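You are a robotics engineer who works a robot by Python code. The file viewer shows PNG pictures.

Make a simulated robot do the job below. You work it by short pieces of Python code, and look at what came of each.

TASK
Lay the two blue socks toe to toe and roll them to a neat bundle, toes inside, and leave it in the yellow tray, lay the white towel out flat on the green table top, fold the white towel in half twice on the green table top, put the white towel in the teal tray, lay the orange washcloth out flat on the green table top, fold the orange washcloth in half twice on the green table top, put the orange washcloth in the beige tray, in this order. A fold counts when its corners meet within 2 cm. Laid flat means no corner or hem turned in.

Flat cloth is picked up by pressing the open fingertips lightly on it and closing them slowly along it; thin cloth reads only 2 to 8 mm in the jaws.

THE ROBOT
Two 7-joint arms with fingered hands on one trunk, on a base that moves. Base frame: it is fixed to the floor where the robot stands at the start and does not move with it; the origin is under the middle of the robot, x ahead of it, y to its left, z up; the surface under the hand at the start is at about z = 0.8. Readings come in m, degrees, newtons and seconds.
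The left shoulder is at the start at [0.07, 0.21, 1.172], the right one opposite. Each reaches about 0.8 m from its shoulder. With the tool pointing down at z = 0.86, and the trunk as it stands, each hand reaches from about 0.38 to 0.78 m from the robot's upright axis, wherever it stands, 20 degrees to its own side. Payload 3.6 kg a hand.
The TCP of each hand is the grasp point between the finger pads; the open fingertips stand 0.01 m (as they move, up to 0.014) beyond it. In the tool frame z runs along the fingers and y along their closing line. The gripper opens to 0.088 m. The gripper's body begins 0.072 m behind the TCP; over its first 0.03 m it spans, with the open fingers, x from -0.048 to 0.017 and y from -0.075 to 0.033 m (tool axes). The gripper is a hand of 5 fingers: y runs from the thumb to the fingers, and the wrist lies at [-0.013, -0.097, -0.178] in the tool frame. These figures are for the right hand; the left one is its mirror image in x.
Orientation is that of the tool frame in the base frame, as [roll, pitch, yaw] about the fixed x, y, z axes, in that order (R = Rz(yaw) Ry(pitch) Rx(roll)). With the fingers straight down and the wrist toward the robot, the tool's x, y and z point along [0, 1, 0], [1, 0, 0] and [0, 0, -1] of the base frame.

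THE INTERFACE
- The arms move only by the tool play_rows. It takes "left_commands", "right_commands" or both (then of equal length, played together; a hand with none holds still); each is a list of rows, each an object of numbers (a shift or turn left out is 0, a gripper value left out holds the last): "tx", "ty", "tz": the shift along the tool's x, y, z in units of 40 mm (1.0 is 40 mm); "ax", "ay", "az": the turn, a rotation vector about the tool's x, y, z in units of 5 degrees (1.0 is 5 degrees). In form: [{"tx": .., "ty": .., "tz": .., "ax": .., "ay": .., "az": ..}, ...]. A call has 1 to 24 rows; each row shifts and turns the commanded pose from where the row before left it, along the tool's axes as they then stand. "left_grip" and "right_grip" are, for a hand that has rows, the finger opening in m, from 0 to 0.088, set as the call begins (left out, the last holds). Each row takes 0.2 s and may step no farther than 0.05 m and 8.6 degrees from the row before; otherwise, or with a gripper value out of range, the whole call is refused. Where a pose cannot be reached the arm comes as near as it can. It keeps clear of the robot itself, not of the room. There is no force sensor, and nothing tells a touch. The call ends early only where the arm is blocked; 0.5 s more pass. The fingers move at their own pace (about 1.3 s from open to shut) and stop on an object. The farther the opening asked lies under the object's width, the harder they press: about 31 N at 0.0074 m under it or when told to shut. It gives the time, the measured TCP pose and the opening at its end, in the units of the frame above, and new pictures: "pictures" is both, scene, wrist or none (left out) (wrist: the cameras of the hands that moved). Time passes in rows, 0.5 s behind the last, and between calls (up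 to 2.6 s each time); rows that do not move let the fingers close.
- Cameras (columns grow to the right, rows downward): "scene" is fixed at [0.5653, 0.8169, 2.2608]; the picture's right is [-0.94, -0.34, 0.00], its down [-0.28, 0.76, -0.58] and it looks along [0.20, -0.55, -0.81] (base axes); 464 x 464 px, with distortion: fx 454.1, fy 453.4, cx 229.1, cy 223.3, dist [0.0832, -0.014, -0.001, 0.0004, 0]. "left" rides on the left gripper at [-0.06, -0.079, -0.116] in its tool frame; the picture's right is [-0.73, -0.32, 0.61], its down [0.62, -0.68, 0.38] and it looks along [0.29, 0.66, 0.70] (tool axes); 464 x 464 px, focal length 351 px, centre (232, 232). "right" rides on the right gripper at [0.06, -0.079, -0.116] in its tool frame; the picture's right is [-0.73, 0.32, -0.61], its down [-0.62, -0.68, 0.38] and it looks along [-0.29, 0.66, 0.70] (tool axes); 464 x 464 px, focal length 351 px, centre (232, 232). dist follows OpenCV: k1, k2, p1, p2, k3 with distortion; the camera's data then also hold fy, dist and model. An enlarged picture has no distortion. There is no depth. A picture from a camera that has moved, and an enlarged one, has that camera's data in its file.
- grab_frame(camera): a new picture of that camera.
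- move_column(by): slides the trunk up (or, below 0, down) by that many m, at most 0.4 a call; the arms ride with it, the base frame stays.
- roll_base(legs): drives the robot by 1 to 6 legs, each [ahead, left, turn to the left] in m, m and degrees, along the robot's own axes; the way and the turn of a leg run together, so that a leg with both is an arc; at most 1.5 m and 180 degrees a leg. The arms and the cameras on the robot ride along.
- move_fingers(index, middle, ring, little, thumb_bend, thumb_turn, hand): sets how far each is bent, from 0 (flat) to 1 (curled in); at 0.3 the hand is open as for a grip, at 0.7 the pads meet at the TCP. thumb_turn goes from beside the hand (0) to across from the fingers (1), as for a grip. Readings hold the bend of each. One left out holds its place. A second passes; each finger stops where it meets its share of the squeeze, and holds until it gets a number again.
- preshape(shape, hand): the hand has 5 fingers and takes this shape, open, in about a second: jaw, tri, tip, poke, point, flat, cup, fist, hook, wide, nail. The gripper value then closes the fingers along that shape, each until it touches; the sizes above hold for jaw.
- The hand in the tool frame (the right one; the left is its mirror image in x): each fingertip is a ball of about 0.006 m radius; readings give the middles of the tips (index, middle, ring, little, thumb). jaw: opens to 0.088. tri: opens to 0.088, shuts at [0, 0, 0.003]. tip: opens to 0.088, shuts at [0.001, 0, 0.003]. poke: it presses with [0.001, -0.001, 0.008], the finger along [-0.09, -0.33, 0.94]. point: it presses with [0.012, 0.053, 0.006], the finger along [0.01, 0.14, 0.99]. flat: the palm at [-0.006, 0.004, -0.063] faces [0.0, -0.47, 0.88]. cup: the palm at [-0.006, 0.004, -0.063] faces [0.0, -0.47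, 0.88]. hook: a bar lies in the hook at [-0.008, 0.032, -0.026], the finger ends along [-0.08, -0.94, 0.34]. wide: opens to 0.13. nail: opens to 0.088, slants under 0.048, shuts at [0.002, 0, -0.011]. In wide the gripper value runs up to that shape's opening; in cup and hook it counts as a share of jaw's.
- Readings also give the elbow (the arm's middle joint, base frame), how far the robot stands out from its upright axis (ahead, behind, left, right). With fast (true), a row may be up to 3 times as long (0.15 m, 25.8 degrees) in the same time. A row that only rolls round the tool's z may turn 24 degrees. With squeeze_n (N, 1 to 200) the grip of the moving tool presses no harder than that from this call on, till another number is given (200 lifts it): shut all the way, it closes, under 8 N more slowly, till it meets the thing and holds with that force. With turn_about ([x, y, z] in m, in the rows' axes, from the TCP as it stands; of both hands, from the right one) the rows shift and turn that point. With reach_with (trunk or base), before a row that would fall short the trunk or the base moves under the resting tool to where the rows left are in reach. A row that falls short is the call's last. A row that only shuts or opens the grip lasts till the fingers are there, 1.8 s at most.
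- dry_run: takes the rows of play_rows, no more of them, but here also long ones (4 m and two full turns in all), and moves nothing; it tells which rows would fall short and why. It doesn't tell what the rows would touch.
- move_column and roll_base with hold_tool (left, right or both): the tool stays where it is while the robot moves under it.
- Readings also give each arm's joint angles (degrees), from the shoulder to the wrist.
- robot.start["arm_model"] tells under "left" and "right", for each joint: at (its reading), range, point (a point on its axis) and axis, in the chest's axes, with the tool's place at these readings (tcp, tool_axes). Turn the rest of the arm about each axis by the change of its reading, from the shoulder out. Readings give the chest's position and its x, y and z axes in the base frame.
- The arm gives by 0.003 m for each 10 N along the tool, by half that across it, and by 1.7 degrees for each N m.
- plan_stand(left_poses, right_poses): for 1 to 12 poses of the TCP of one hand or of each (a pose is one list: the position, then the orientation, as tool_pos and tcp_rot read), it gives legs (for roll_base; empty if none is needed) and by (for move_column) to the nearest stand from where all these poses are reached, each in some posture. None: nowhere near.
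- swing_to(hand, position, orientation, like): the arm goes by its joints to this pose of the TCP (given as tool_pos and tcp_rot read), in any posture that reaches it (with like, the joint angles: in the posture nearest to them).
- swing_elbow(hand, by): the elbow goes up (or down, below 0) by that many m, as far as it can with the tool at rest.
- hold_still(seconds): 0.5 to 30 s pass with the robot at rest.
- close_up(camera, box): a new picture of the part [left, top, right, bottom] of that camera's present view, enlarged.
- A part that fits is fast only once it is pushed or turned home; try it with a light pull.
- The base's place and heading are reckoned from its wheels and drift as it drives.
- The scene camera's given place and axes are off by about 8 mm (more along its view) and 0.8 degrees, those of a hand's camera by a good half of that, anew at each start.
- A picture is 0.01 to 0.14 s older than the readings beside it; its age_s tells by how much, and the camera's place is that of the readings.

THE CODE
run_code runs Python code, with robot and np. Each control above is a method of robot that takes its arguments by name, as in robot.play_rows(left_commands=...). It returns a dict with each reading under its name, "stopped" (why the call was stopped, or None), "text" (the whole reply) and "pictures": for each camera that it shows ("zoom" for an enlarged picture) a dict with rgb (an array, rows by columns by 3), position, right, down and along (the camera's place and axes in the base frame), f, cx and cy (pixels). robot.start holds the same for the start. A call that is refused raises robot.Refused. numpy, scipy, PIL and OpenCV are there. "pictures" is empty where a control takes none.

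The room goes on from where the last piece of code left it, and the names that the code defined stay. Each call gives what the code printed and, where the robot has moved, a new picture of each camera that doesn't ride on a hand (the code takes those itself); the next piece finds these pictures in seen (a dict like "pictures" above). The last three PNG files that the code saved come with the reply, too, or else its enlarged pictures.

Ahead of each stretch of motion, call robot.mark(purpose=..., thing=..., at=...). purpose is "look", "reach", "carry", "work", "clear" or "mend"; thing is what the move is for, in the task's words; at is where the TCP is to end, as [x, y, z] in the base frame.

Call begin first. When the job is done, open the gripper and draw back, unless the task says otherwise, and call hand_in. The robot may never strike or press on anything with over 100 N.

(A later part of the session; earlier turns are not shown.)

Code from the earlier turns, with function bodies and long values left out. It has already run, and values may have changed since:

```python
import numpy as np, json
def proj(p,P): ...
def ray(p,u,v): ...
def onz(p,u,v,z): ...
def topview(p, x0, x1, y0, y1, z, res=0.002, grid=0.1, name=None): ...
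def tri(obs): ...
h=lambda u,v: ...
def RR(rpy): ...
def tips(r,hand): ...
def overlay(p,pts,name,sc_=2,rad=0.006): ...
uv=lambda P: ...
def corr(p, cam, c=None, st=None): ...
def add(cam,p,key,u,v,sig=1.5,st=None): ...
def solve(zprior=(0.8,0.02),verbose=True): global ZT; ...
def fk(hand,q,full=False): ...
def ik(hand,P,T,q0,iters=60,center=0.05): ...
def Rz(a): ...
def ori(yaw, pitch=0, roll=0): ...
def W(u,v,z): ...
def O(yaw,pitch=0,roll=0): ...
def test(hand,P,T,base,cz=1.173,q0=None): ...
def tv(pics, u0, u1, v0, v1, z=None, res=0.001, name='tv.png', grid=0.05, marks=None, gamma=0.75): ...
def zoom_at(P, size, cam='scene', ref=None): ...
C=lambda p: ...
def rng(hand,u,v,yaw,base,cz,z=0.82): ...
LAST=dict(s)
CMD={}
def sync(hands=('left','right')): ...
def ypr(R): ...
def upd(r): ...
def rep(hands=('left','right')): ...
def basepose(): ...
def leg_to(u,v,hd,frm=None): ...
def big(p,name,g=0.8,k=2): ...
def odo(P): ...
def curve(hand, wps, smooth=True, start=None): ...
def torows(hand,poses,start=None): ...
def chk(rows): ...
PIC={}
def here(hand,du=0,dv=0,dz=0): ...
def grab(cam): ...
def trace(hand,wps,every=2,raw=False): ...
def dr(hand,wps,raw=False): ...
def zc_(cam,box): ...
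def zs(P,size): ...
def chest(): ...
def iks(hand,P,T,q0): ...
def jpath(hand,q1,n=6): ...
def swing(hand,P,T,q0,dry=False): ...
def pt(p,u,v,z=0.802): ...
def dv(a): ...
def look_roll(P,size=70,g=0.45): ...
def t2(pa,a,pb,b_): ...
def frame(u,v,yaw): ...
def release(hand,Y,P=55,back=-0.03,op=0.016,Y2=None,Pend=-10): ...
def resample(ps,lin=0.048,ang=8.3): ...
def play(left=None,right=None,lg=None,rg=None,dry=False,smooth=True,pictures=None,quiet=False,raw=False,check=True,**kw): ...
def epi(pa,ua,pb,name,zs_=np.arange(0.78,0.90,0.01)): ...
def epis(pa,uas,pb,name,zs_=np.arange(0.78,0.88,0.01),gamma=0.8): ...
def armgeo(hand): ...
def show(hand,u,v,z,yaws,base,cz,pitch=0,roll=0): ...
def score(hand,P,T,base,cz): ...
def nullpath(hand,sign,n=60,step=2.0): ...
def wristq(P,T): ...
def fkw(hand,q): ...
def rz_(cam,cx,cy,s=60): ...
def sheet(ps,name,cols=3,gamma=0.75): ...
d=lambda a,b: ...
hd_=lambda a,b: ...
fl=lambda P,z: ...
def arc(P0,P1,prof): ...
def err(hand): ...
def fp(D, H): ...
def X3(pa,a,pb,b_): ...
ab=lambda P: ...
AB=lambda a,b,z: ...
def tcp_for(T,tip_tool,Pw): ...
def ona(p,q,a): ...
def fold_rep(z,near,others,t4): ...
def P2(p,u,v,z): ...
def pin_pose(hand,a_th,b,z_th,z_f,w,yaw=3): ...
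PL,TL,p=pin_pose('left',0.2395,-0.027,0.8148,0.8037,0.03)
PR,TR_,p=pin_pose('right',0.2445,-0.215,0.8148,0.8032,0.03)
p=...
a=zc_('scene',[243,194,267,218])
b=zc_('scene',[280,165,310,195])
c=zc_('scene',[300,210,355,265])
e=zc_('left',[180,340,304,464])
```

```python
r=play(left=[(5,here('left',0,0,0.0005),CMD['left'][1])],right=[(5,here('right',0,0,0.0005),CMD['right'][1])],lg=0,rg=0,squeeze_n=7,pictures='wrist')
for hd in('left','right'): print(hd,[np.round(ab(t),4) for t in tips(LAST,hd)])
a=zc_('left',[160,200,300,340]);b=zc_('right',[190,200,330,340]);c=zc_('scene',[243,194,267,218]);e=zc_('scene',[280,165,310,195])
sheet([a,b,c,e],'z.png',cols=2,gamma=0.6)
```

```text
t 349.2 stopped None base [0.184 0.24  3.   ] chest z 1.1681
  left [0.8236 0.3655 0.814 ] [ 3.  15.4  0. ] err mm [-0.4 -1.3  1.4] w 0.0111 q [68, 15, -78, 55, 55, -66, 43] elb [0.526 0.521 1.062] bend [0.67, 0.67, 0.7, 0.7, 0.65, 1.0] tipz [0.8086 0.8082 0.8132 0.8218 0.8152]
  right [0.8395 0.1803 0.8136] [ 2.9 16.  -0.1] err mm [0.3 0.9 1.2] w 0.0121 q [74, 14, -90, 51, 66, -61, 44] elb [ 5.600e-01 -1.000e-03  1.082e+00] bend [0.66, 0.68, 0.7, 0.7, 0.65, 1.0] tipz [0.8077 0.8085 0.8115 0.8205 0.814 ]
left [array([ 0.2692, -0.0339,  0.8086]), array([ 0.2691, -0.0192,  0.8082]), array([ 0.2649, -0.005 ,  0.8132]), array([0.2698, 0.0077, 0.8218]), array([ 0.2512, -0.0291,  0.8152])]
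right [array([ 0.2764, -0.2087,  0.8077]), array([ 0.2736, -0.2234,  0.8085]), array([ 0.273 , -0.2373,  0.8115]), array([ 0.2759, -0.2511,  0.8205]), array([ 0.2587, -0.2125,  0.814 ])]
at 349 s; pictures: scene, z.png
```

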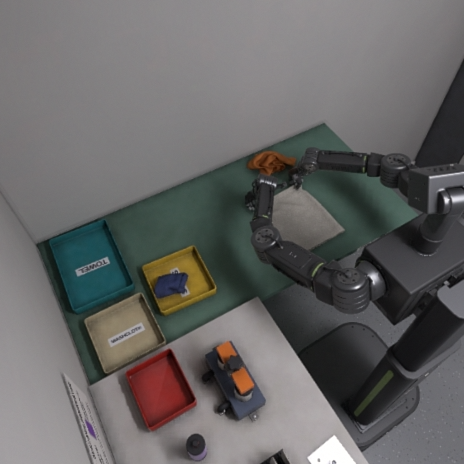

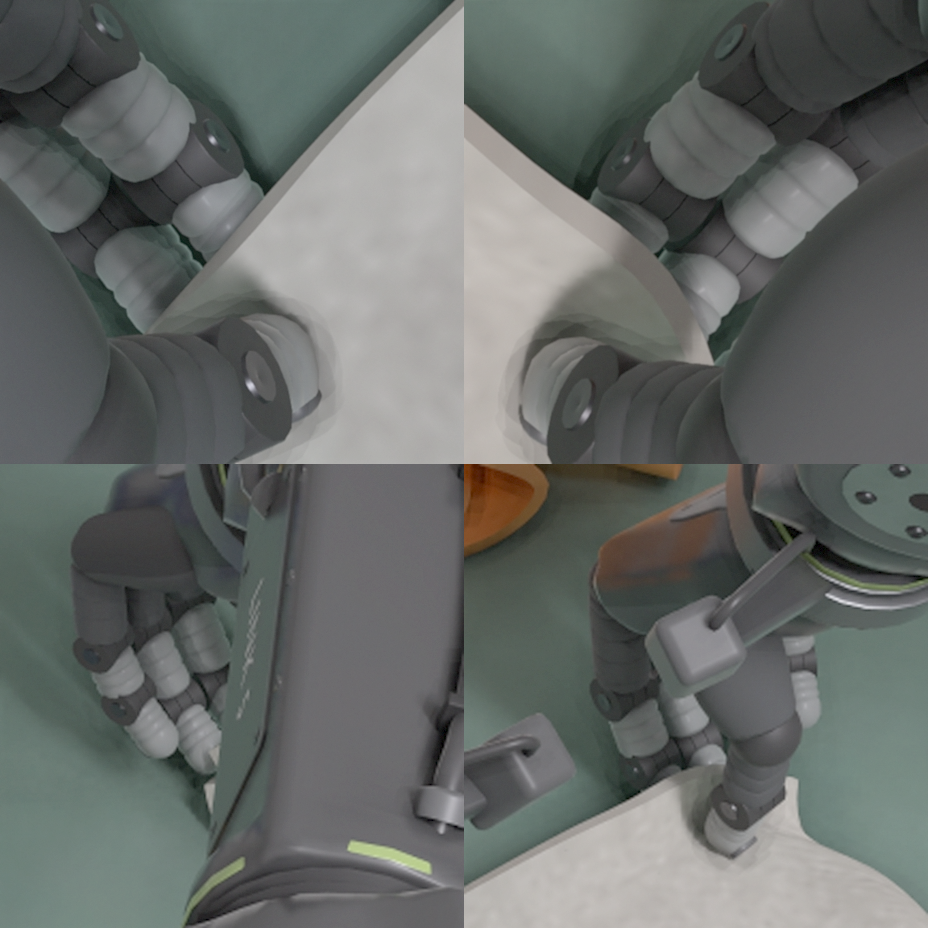

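```python
robot.mark(purpose="work",thing="white towel",at=[float(x) for x in AB(0.04,-0.027,0.843)])
print(ab(CMD['left'][0]),ab(CMD['right'][0]))
bl,br=-0.027,-0.215
wl=[(2,here('left',0,0,0.001),CMD['left'][1]),(5,AB(0.243,bl,0.858),O(3,2))]
wr=[(2,here('right',0,0,0.001),CMD['right'][1]),(5,AB(0.249,br,0.858),O(3,2))]
r=play(left=wl,right=wr,lg=0,rg=0,squeeze_n=14,pictures='wrist')
a=zc_('left',[130,170,330,370]);b=zc_('right',[150,170,350,370]);c=zc_('scene',[235,180,285,230]);e=zc_('scene',[270,155,320,205])
sheet([a,b,c,e],'z.png',cols=2,gamma=0.6)
big(PIC['left'],'l.png');big(PIC['right'],'r.png')
```

```text
(0.2607, -0.027, 0.8126) (0.2657, -0.215, 0.8124)
t 351.3 stopped None base [0.184 0.24  3.   ] chest z 1.1695
  left [0.8059 0.3642 0.858 ] [3.2 2.1 0. ] err mm [-0.4 -1.7  0. ] w 0.0038 q [69, 27, -81, 81, 41, -67, 61] elb [0.507 0.579 1.068] bend [0.67, 0.7, 0.71, 0.71, 0.68, 1.0] tipz [0.8537 0.8555 0.8577 0.868  0.8571]
  right [0.8212 0.1764 0.859 ] [ 3.   2.  -0.4] err mm [-1.3 -2.1  1. ] w 0.0041 q [78, 27, -94, 80, 48, -61, 66] elb [ 0.551 -0.065  1.104] bend [0.66, 0.69, 0.71, 0.71, 0.69, 1.0] tipz [0.8551 0.8558 0.859  0.869  0.8585]
at 351 s; pictures: scene, z.png, l.png, r.png
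```

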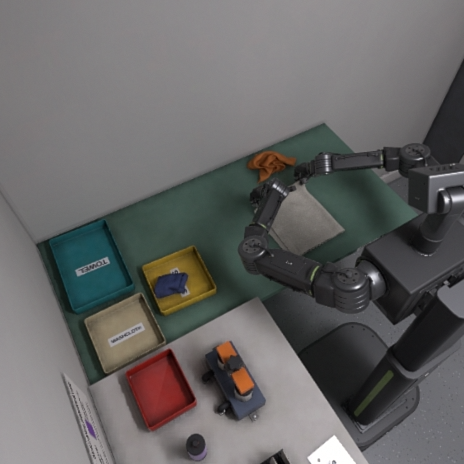

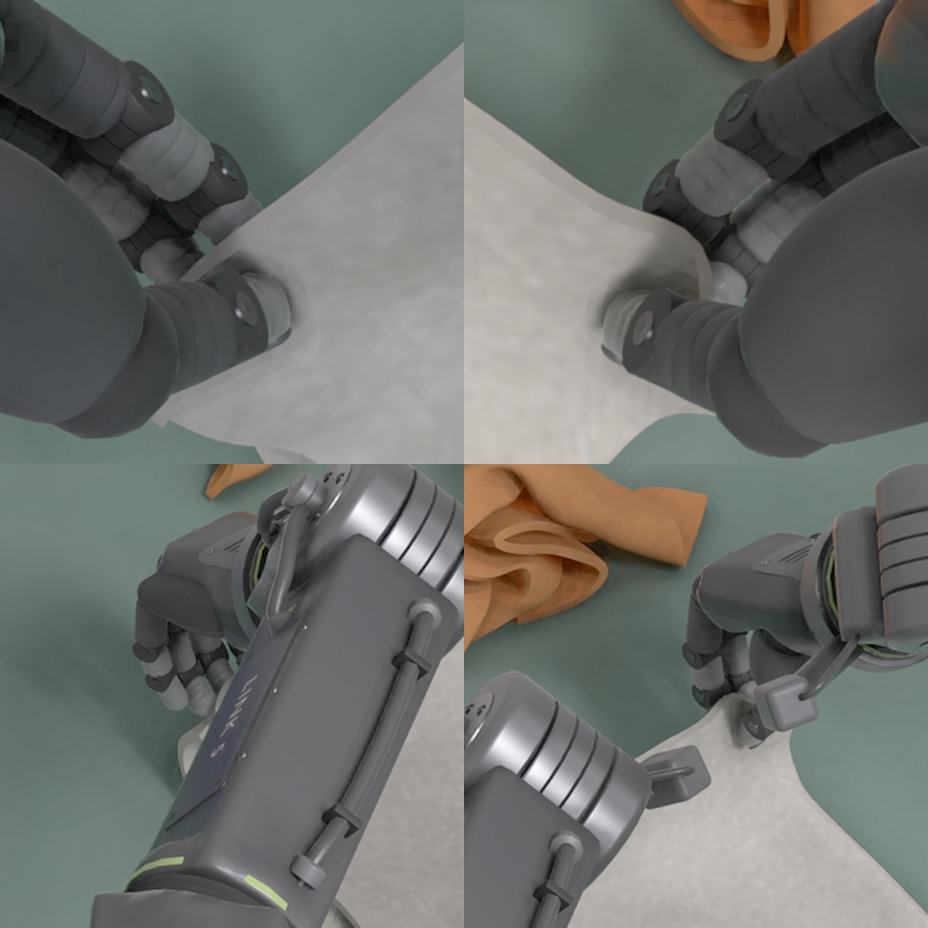

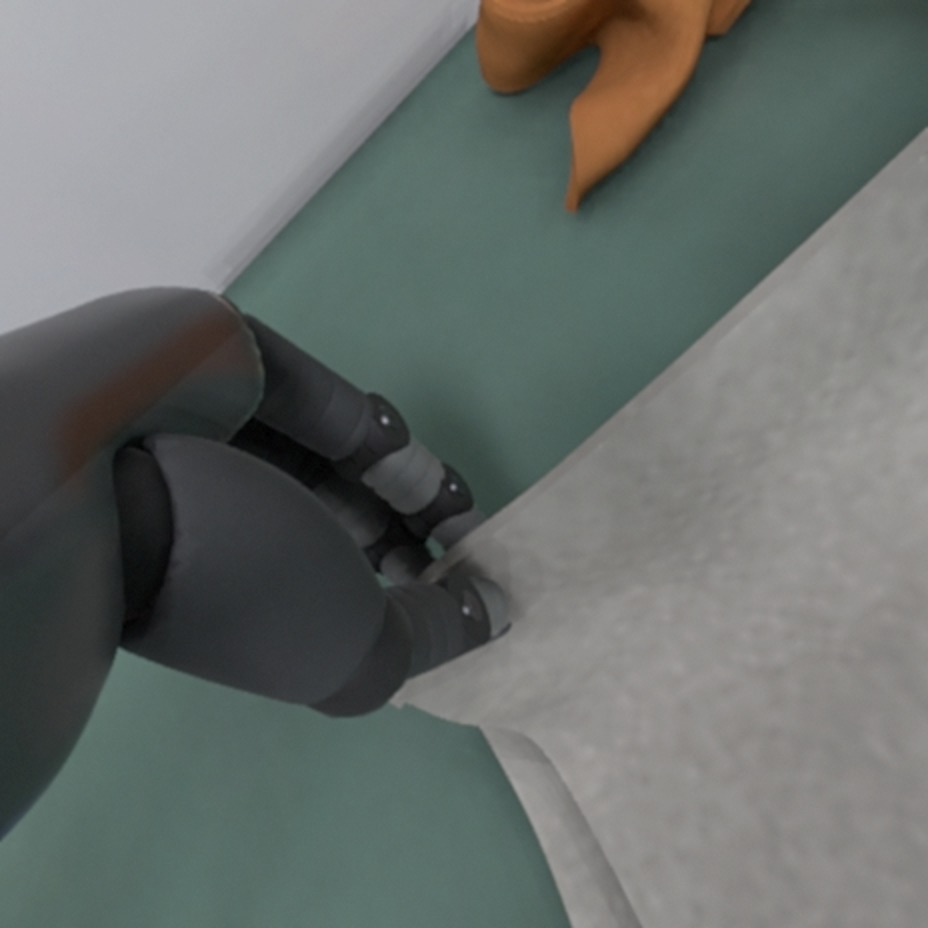

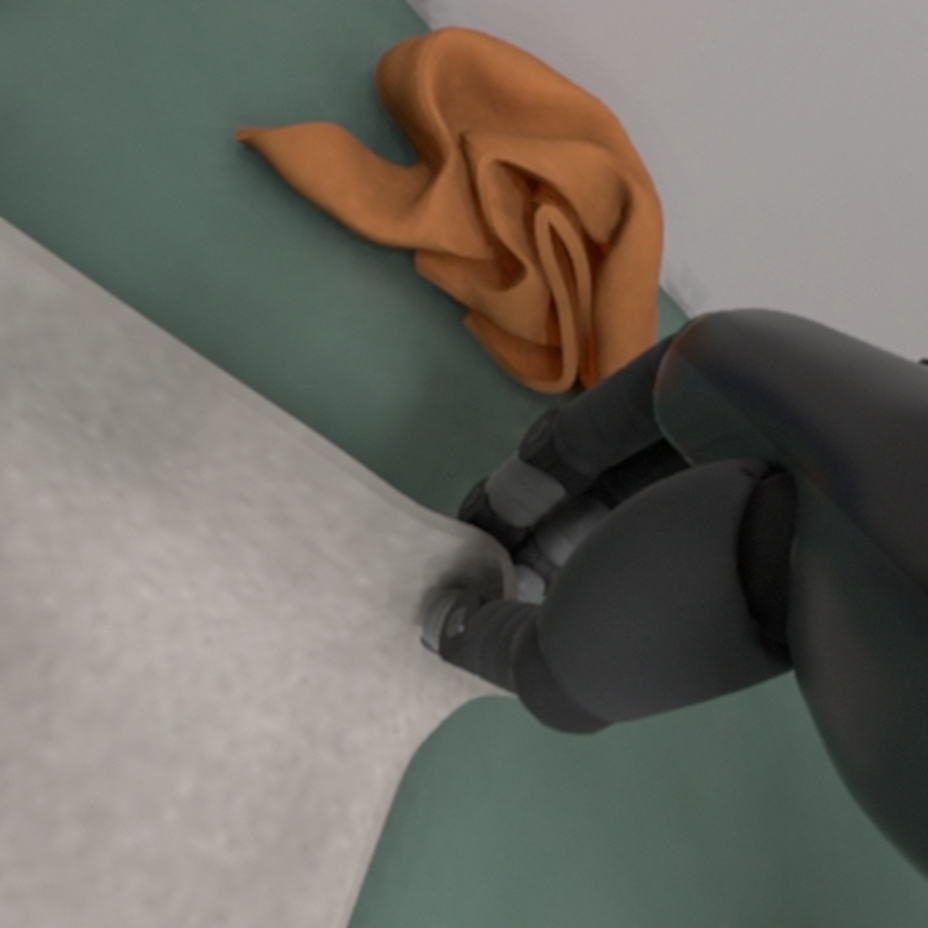

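```python
from PIL import Image,ImageDraw
def proj(p,P):
    d_=np.array(P)-np.array(p['position']);z=d_@np.array(p['along'])
    return np.array([p['cx']+p['f']*(d_@np.array(p['right']))/z,p['cy']+p['f']*(d_@np.array(p['down']))/z])
def draw(p,lines,name,k=2,g=0.7):
    im=Image.fromarray((255*(p['rgb']/255.)**g).astype('uint8')).resize((464*k,464*k),Image.BICUBIC);D=ImageDraw.Draw(im)
    for L,col in lines:
        q=[tuple((proj(p,P)+0.5)*k) for P in L]
        if len(q)>1:D.line(q,fill=col,width=1)
        for x,y in q:D.ellipse([x-2,y-2,x+2,y+2],outline=col)
    im.save(name)
flat=[AB(0.15,0.004,0.805),AB(0.2,0.004,0.805),AB(0.25,0.004,0.805),AB(0.292,0.002,0.805),AB(0.293,-0.1,0.805),AB(0.298,-0.243,0.805),AB(0.25,-0.244,0.805),AB(0.2,-0.244,0.805)]
draw(PIC['left'],[(flat,'red')],'l.png');draw(PIC['right'],[(flat,'red')],'r.png')
c=zc_('scene',[240,198,270,228]);draw(c,[(flat,'red')],'z.png')
```

```text
at 351 s; pictures: l.png, r.png, z.png
```

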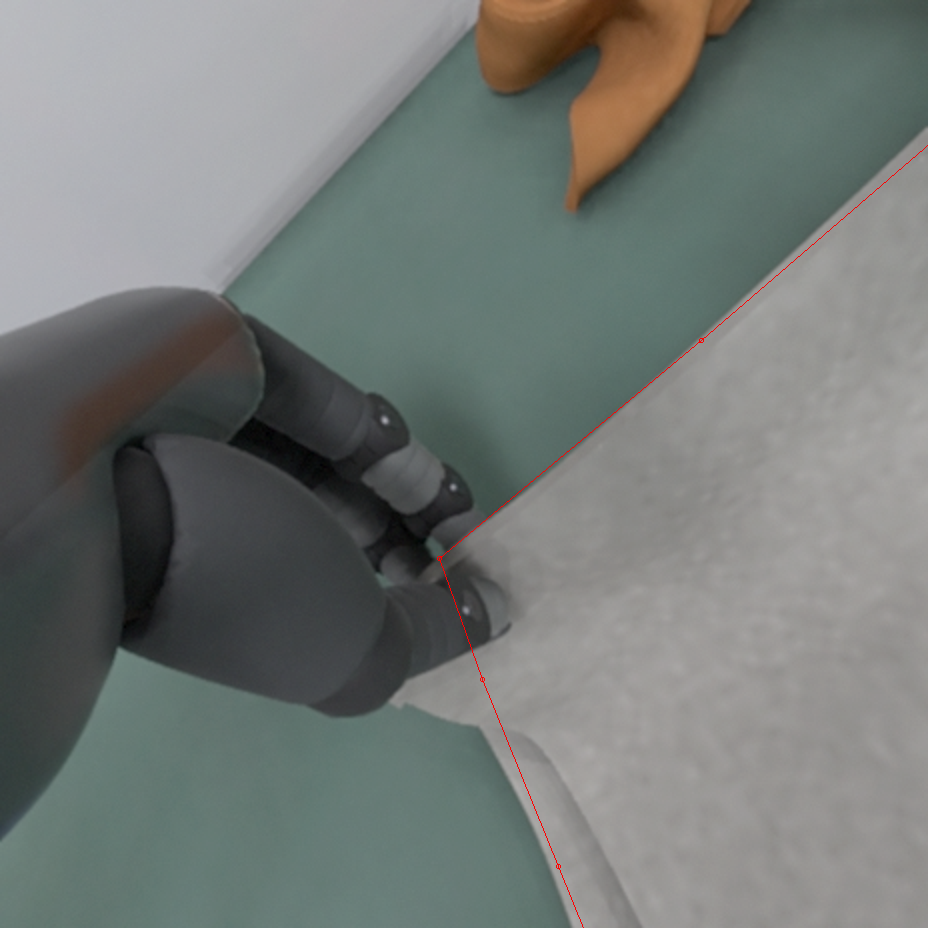

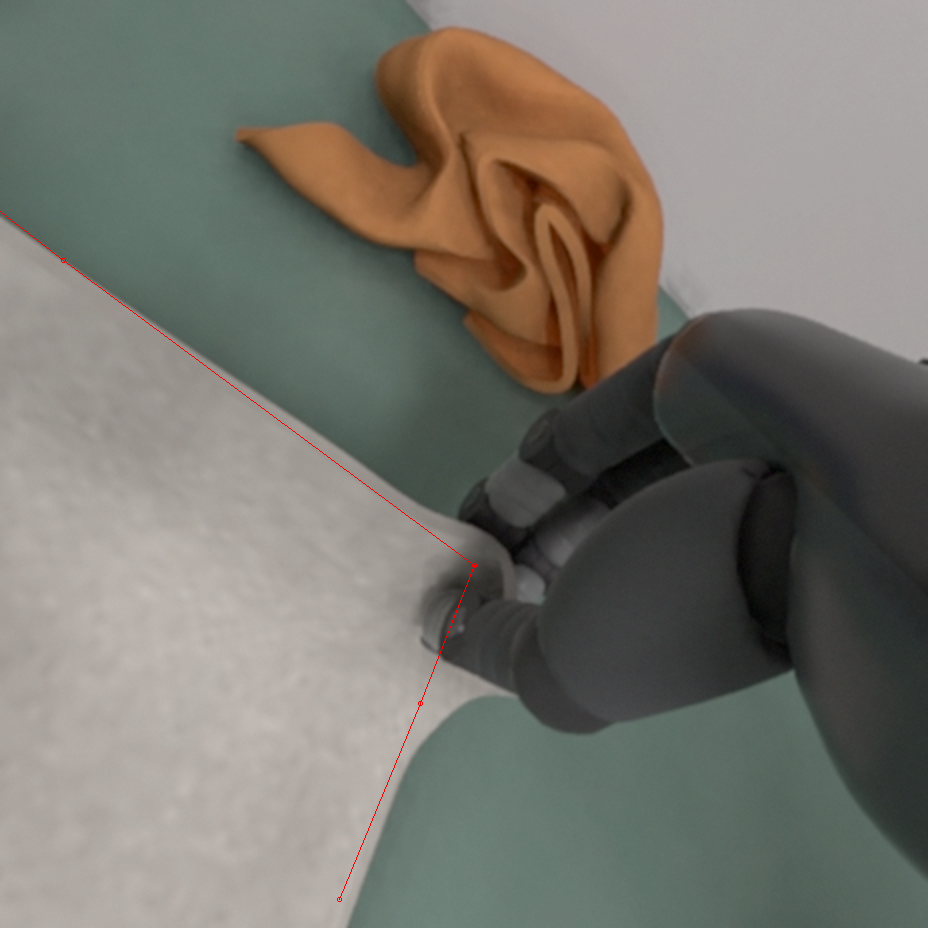

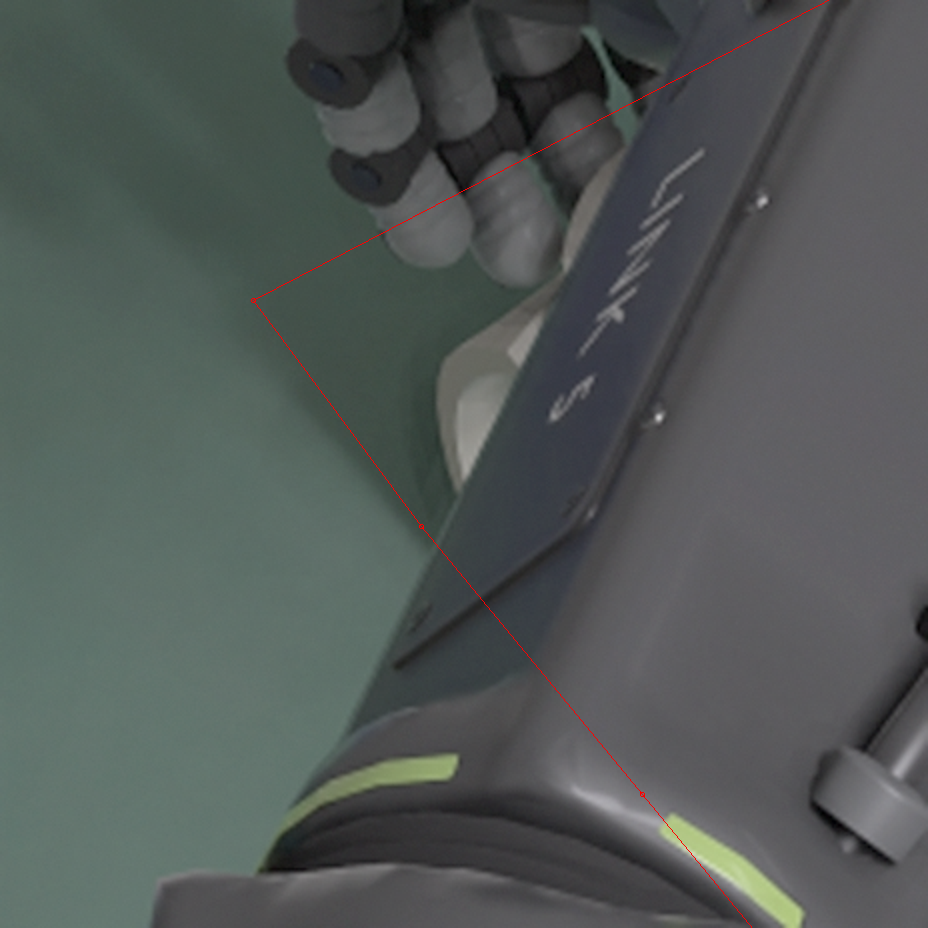

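```python
def fk(b,da): return [(4,AB(0.185+da,b,0.893),O(3,-13)),(4,AB(0.125+da,b-0.001,0.893),O(3,-28)),(4,AB(0.08+da,b-0.002,0.87),O(3,-41)),(3,AB(0.055+da,b-0.002,0.848),O(3,-47))]
wl=fk(bl,0);wr=fk(br,0.003)
trace('left',wl+[(2,AB(0.028,bl,0.838),O(3,-48))]);trace('right',wr+[(2,AB(0.028,br,0.838),O(3,-48))])
print(robot.dry_run(left_commands=torows('left',curve('left',wl+[(2,AB(0.028,bl,0.838),O(3,-48))])),right_commands=torows('right',curve('right',wr+[(2,AB(0.028,br,0.838),O(3,-48))])))['text'])
print(robot.start['arm_model']['left'])
```

```text
Traceback (most recent call last):
  File "code194", line 4, in <module>
    trace('left',wl+[(2,AB(0.028,bl,0.838),O(3,-48))]);trace('right',wr+[(2,AB(0.028,br,0.838),O(3,-48))])
    ~~~~~^^^^^^^^^^^^^^^^^^^^^^^^^^^^^^^^^^^^^^^^^^^^^
  File "code17", line 7, in trace
    q,ep,er,pts=ik(hand,Rb.T@(P-c),Rb.T@T,q,iters=25)
                ~~^^^^^^^^^^^^^^^^^^^^^^^^^^^^^^^^^^^
  File "code7", line 81, in ik
    p,t,pts,axs=fk(hand,q,True)
                ~~^^^^^^^^^^^^^
TypeError: fk() takes 2 positional arguments but 3 were given
at 351 s; pictures: none, as the robot has not moved
```

```python
import linecache,re,ast
defs={}
for i in range(0,196):
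    L=linecache.getlines(f'code{i}')
    if not L: continue
    src=''.join(L)
    try: tr=ast.parse(src)
    except Exception: continue
    for n in tr.body:
        if isinstance(n,ast.FunctionDef): defs.setdefault(n.name,[]).append((i,ast.get_source_segment(src,n)))
print({k:[i for i,_ in v] for k,v in defs.items()})
for nm in('fk','proj','draw','P2'):
    for i,s in defs.get(nm,[]): print(i,s)
```

```text
{'proj': [2, 193], 'ray': [2], 'onz': [2], 'topview': [2], 'tri': [4], 'RR': [6], 'tips': [6], 'overlay': [6], 'corr': [7], 'add': [7], 'solve': [7], 'fk': [7, 194], 'ik': [7], 'Rz': [7], 'ori': [7], 'W': [7], 'O': [7], 'test': [7], 'tv': [8], 'zoom_at': [8], 'rng': [9], 'sync': [10], 'ypr': [10], 'upd': [10], 'rep': [10], 'basepose': [10], 'leg_to': [10], 'big': [11], 'odo': [12], 'curve': [12], 'torows': [12], 'chk': [12], 'play': [12, 76], 'here': [12], 'grab': [12], 'trace': [17], 'dr': [22], 'zc_': [29], 'zs': [29], 'chest': [31], 'iks': [31], 'jpath': [31], 'swing': [33], 'pt': [40], 'dv': [49], 'look_roll': [51], 't2': [57], 'frame': [58], 'release': [60], 'resample': [76], 'epi': [96], 'epis': [101], 'armgeo': [108], 'score': [108, 109], 'show': [108], 'nullpath': [130], 'wristq': [130], 'fkw': [131], 'rz_': [144], 'sheet': [144], 'arc': [147], 'err': [149], 'fp': [154], 'X3': [157], 'tcp_for': [158], 'ona': [174], 'fold_rep': [176], 'P2': [186], 'pin_pose': [187], 'draw': [193]}
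7 def fk(hand,q,full=False):
    m=AM[hand];R=np.eye(3);t=np.zeros(3);pts=[];axs=[]
    for i in range(7):
        a=np.array(m['axis'][i]);a=a/np.linalg.norm(a);p=np.array(m['point'][i])
        pts.append(R@p+t);axs.append(R@a)
        Ri=Rot.from_rotvec(a*np.radians(q[i]-m['at'][i])).as_matrix()
        t=t+R@(p-Ri@p);R=R@Ri
    P=R@np.array(m['tcp'])+t;T=R@np.array(m['tool_axes']).T
    return (P,T,np.array(pts),np.array(axs)) if full else (P,T)
194 def fk(b,da): return [(4,AB(0.185+da,b,0.893),O(3,-13)),(4,AB(0.125+da,b-0.001,0.893),O(3,-28)),(4,AB(0.08+da,b-0.002,0.87),O(3,-41)),(3,AB(0.055+da,b-0.002,0.848),O(3,-47))]
2 def proj(p,P):
    P=np.atleast_2d(np.array(P,float))-p['position']
    x=P@p['right'];y=P@p['down'];z=P@p['along']
    x=x/z;y=y/z
    if p.get('dist') is not None:
        k1,k2,p1,p2,k3=p['dist'];r2=x*x+y*y
        d=1+k1*r2+k2*r2**2+k3*r2**3
        x,y=x*d+2*p1*x*y+p2*(r2+2*x*x), y*d+p1*(r2+2*y*y)+2*p2*x*y
    return np.stack([p['f']*x+p['cx'],p.get('fy',p['f'])*y+p['cy']],1)
193 def proj(p,P):
    d_=np.array(P)-np.array(p['position']);z=d_@np.array(p['along'])
    return np.array([p['cx']+p['f']*(d_@np.array(p['right']))/z,p['cy']+p['f']*(d_@np.array(p['down']))/z])
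193 def draw(p,lines,name,k=2,g=0.7):
    im=Image.fromarray((255*(p['rgb']/255.)**g).astype('uint8')).resize((464*k,464*k),Image.BICUBIC);D=ImageDraw.Draw(im)
    for L,col in lines:
        q=[tuple((proj(p,P)+0.5)*k) for P in L]
        if len(q)>1:D.line(q,fill=col,width=1)
        for x,y in q:D.ellipse([x-2,y-2,x+2,y+2],outline=col)
    im.save(name)
186 def P2(p,u,v,z): return onz(p,*h(u,v),z)
at 351 s; pictures: none, as the robot has not moved
```

```python
exec(defs['fk'][0][1]);exec(defs['proj'][0][1])
def draw(p,lines,name,k=2,g=0.7):
    im=Image.fromarray((255*(p['rgb']/255.)**g).astype('uint8')).resize((464*k,464*k),Image.BICUBIC);D=ImageDraw.Draw(im)
    for L,col in lines:
        q=[tuple((proj(p,P)[0]+0.5)*k) for P in L]
        if len(q)>1:D.line(q,fill=col,width=1)
        for x,y in q:D.ellipse([x-2,y-2,x+2,y+2],outline=col)
    im.save(name)
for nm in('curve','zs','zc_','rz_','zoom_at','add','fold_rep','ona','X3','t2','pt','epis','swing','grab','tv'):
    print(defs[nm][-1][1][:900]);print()
trace('left',wl+[(2,AB(0.028,bl,0.838),O(3,-48))]);trace('right',wr+[(2,AB(0.028,br,0.838),O(3,-48))])
print(robot.dry_run(left_commands=torows('left',curve('left',wl+[(2,AB(0.028,bl,0.838),O(3,-48))])),right_commands=torows('right',curve('right',wr+[(2,AB(0.028,br,0.838),O(3,-48))])))['text'])
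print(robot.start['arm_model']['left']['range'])
```

```text
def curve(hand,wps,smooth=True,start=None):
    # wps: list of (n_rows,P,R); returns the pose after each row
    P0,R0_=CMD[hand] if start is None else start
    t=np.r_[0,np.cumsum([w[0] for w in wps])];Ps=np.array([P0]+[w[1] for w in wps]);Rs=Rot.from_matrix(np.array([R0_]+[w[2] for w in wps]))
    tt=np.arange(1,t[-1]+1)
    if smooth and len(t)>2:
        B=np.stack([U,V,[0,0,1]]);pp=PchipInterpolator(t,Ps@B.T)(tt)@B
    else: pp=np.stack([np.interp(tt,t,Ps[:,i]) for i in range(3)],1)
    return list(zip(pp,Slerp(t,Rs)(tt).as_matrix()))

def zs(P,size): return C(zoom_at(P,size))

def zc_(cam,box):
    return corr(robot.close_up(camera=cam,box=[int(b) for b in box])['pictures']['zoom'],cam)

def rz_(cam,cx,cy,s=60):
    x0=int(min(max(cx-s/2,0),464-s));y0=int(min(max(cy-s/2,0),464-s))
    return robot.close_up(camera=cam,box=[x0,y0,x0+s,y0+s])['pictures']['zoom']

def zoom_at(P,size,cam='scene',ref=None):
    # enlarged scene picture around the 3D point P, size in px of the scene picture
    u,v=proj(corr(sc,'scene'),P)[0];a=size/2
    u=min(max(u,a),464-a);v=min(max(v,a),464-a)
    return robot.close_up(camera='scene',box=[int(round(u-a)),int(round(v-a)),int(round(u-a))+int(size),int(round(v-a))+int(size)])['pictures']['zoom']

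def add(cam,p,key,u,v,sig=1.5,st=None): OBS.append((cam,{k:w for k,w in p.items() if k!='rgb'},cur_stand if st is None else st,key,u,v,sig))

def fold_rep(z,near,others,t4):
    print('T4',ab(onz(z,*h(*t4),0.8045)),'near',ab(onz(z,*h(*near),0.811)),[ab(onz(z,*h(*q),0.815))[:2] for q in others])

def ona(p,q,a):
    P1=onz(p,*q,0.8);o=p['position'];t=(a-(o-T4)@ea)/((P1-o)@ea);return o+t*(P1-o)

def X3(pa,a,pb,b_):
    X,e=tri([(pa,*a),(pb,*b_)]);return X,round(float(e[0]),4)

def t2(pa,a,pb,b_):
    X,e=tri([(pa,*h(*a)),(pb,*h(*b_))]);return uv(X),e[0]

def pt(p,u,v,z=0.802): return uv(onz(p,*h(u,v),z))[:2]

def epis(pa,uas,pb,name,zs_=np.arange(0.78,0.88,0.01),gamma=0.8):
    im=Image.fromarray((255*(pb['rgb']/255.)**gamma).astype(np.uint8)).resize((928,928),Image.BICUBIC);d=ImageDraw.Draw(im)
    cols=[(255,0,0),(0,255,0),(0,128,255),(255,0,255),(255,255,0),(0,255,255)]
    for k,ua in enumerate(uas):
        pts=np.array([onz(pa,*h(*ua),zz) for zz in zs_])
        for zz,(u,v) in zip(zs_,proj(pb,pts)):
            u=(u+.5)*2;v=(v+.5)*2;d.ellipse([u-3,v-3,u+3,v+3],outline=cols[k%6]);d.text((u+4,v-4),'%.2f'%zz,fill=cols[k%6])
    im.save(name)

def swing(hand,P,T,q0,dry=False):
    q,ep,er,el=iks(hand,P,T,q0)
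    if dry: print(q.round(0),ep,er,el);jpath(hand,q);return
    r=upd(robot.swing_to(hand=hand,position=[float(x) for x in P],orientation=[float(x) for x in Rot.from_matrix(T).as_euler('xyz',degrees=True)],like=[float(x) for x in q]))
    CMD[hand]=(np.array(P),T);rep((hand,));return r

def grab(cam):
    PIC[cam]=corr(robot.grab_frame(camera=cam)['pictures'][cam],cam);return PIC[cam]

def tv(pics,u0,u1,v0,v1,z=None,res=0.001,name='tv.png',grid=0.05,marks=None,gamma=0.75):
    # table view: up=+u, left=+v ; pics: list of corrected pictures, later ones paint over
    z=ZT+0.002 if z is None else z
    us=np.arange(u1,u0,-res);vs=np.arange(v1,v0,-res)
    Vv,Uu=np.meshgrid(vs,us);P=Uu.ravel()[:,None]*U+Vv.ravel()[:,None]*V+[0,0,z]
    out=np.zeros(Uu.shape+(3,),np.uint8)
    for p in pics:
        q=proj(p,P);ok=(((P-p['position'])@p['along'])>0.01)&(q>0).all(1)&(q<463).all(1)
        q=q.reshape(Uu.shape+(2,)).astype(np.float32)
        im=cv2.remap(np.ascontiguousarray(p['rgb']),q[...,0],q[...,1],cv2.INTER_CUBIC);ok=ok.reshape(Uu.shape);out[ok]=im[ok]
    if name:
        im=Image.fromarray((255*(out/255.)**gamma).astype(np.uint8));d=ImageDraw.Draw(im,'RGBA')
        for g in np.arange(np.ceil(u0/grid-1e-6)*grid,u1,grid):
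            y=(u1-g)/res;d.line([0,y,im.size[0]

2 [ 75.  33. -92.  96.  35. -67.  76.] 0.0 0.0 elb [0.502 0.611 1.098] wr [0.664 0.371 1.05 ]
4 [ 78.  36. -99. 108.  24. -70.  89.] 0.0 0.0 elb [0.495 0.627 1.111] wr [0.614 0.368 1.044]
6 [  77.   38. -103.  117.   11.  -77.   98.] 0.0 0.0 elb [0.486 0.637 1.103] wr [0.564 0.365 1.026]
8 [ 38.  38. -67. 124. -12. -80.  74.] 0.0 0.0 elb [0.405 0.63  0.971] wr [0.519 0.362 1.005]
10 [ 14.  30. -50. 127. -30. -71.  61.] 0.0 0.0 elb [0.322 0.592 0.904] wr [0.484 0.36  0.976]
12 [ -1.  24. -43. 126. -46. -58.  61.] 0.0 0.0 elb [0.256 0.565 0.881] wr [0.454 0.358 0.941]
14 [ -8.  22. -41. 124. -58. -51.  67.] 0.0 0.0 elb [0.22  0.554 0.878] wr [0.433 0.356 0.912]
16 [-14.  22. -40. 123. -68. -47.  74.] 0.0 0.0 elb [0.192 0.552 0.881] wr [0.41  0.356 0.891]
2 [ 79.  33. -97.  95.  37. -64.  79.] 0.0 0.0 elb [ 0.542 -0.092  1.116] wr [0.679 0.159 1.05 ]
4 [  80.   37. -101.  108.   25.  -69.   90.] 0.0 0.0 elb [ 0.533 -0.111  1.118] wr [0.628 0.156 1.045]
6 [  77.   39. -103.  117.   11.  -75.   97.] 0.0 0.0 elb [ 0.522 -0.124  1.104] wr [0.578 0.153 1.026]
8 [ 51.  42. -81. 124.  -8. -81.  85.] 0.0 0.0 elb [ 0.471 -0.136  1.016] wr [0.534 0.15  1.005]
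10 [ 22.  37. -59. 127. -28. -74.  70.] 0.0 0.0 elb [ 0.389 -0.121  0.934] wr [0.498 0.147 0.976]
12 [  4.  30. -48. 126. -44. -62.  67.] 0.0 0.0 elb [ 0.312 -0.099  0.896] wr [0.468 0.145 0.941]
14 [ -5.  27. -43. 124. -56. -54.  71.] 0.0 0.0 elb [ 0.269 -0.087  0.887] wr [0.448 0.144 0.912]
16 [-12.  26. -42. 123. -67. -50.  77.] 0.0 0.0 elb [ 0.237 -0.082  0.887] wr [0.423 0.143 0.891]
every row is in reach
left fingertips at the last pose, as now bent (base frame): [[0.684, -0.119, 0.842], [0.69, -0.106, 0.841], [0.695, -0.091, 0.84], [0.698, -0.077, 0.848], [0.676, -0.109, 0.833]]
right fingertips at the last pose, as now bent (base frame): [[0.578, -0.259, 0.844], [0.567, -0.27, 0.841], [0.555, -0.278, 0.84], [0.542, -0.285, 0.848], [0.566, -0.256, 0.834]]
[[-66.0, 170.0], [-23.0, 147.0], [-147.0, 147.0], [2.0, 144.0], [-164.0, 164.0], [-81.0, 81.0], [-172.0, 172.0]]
at 351 s; pictures: scene
```

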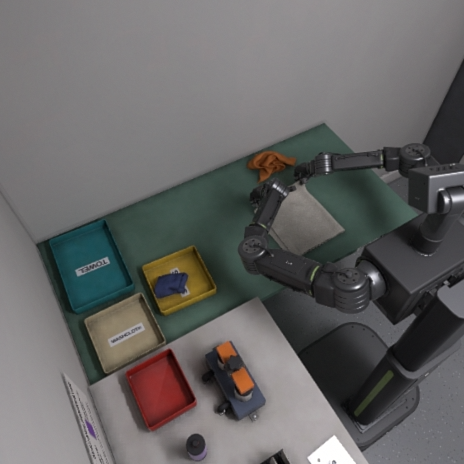

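```python
old={k:CMD[k] for k in CMD}
r=upd(robot.move_column(by=0.09,hold_tool='both'));print(r['stopped']);sync();rep()
def fkeys(b,da): return [(4,AB(0.185+da,b,0.893),O(3,-13)),(4,AB(0.125+da,b-0.001,0.893),O(3,-28)),(4,AB(0.08+da,b-0.002,0.87),O(3,-41)),(3,AB(0.055+da,b-0.002,0.848),O(3,-47))]
wl=fkeys(bl,0);wr=fkeys(br,0.003)
trace('left',wl+[(2,AB(0.028,bl,0.838),O(3,-48))]);trace('right',wr+[(2,AB(0.028,br,0.838),O(3,-48))])
print(robot.dry_run(left_commands=torows('left',curve('left',wl+[(2,AB(0.028,bl,0.838),O(3,-48))])),right_commands=torows('right',curve('right',wr+[(2,AB(0.028,br,0.838),O(3,-48))])))['text'])
```

```text
None
t 353.4 stopped None base [0.184 0.24  3.   ] chest z 1.2552
  left [0.8058 0.3643 0.858 ] [3.2 2.1 0. ] err mm [0. 0. 0.] w 0.0023 q [62, 23, -84, 71, 35, -57, 63] elb [0.5   0.558 1.119] bend [0.67, 0.7, 0.72, 0.71, 0.69, 1.0] tipz [0.8535 0.8546 0.8582 0.8682 0.8563]
  right [0.8215 0.1769 0.8587] [ 3.   2.1 -0.1] err mm [0. 0. 0.] w 0.0023 q [70, 22, -98, 69, 42, -51, 69] elb [ 0.545 -0.041  1.149] bend [0.66, 0.69, 0.71, 0.71, 0.69, 1.0] tipz [0.8546 0.8549 0.8584 0.8686 0.8582]
2 [ 61.  29. -86.  87.  23. -61.  75.] 0.0 0.0 elb [0.487 0.593 1.12 ] wr [0.664 0.37  1.05 ]
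4 [ 58.  34. -88.  99.  10. -66.  84.] 0.0 0.0 elb [0.469 0.614 1.112] wr [0.614 0.368 1.044]
6 [ 50.  36. -86. 107.  -5. -71.  88.] 0.0 0.0 elb [0.442 0.624 1.087] wr [0.564 0.365 1.026]
8 [ 35.  37. -75. 112. -22. -72.  85.] 0.0 0.0 elb [0.393 0.624 1.042] wr [0.519 0.362 1.004]
10 [ 17.  33. -63. 113. -40. -65.  81.] 0.0 0.0 elb [0.329 0.607 0.999] wr [0.484 0.36  0.976]
12 [  4.  29. -55. 110. -57. -58.  85.] 0.0 0.0 elb [0.277 0.588 0.978] wr [0.454 0.358 0.941]
14 [ -2.  27. -51. 107. -70. -53.  91.] 0.0 0.0 elb [0.245 0.573 0.97 ] wr [0.433 0.356 0.912]
16 [ -8.  25. -50. 105. -81. -52.  98.] 0.0 0.0 elb [0.22  0.566 0.968] wr [0.41  0.356 0.891]
2 [ 67.  30. -95.  87.  26. -58.  80.] 0.0 0.0 elb [ 0.532 -0.077  1.144] wr [0.679 0.158 1.05 ]
4 [ 62.  34. -93.  99.  12. -64.  87.] 0.0 0.0 elb [ 0.513 -0.1    1.129] wr [0.628 0.156 1.044]
6 [ 54.  37. -90. 107.  -4. -70.  91.] 0.0 0.0 elb [ 0.487 -0.115  1.101] wr [0.578 0.153 1.026]
8 [ 39.  38. -79. 112. -21. -71.  88.] 0.0 0.0 elb [ 0.441 -0.123  1.057] wr [0.534 0.15  1.005]
10 [ 20.  36. -66. 113. -38. -66.  84.] 0.0 0.0 elb [ 0.378 -0.117  1.012] wr [0.498 0.147 0.976]
12 [  7.  32. -58. 111. -56. -59.  87.] 0.0 0.0 elb [ 0.322 -0.105  0.987] wr [0.468 0.145 0.941]
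14 [ -1.  29. -53. 107. -69. -54.  93.] 0.0 0.0 elb [ 0.288 -0.093  0.976] wr [0.448 0.144 0.912]
16 [ -7.  27. -51. 105. -79. -52.  99.] 0.0 0.0 elb [ 0.259 -0.085  0.972] wr [0.423 0.143 0.891]
every row is in reach
left fingertips at the last pose, as now bent (base frame): [[0.685, -0.118, 0.842], [0.693, -0.104, 0.841], [0.697, -0.089, 0.839], [0.699, -0.075, 0.847], [0.679, -0.107, 0.833]]
right fingertips at the last pose, as now bent (base frame): [[0.58, -0.26, 0.843], [0.569, -0.27, 0.84], [0.555, -0.278, 0.839], [0.543, -0.284, 0.847], [0.567, -0.257, 0.834]]
at 354 s; pictures: scene
```

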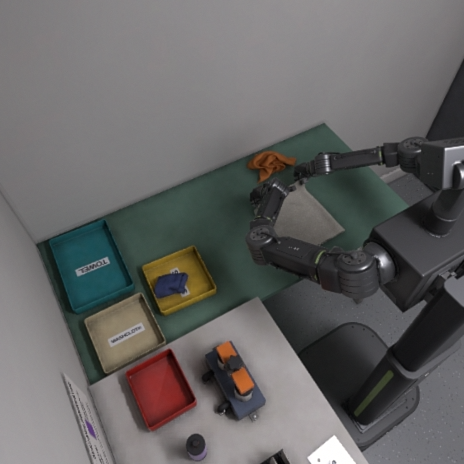

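```python
za=zc_('left',[130,200,330,400]);zb=zc_('right',[150,200,350,400]);zc=zc_('scene',[240,198,280,238]);ze=zc_('scene',[270,160,320,210])
sheet([za,zb,zc,ze],'z.png',cols=2,gamma=0.6)
```

```text
at 354 s; pictures: z.png
```

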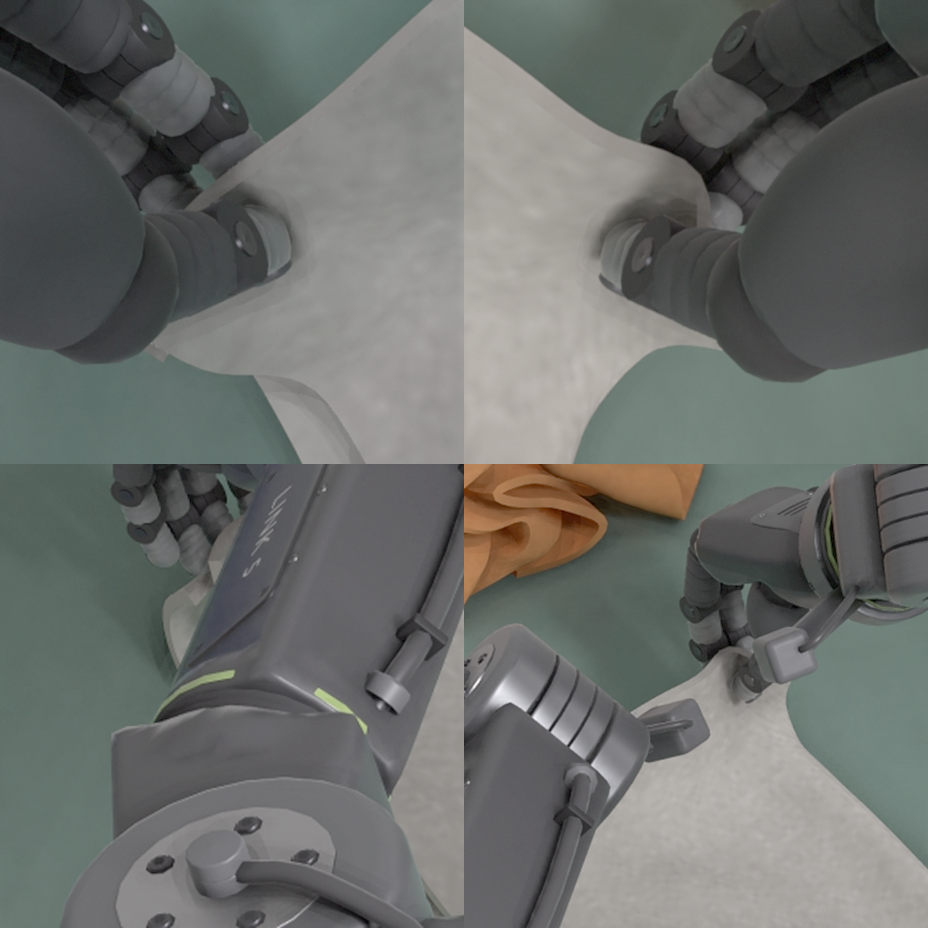

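```python
wl=[(4,AB(0.185,bl,0.893),O(3,-13)),(4,AB(0.125,bl-0.001,0.892),O(3,-28)),(5,AB(0.072,bl-0.002,0.862),O(3,-43))]
wr=[(4,AB(0.189,br,0.893),O(3,-13)),(4,AB(0.128,br-0.001,0.892),O(3,-28)),(5,AB(0.075,br-0.002,0.862),O(3,-43))]
r=play(left=wl,right=wr,pictures='wrist')
zt=zs(AB(0.08,-0.12,0.82),110)
big(zt,'z.png',0.7);big(PIC['left'],'l.png');big(PIC['right'],'r.png')
```

```text
t 357.0 stopped None base [0.184 0.24  3.   ] chest z 1.2585
  left [0.636  0.3559 0.862 ] [  3.  -42.9   0.1] err mm [0.3 1.2 0. ] w 0.0016 q [26, 37, -84, 108, -54, -75, 102] elb [0.351 0.619 1.024] bend [0.67, 0.69, 0.72, 0.71, 0.69, 1.0] tipz [0.8642 0.8635 0.8627 0.8708 0.8581]
  right [0.6491 0.1694 0.8623] [  2.8 -42.9   0. ] err mm [0.2 2.2 0.3] w 0.003 q [36, 37, -96, 108, -49, -81, 108] elb [ 0.423 -0.123  1.043] bend [0.65, 0.69, 0.71, 0.71, 0.69, 1.0] tipz [0.8661 0.8643 0.8626 0.8717 0.8589]
at 357 s; pictures: scene, z.png, l.png, r.png
```

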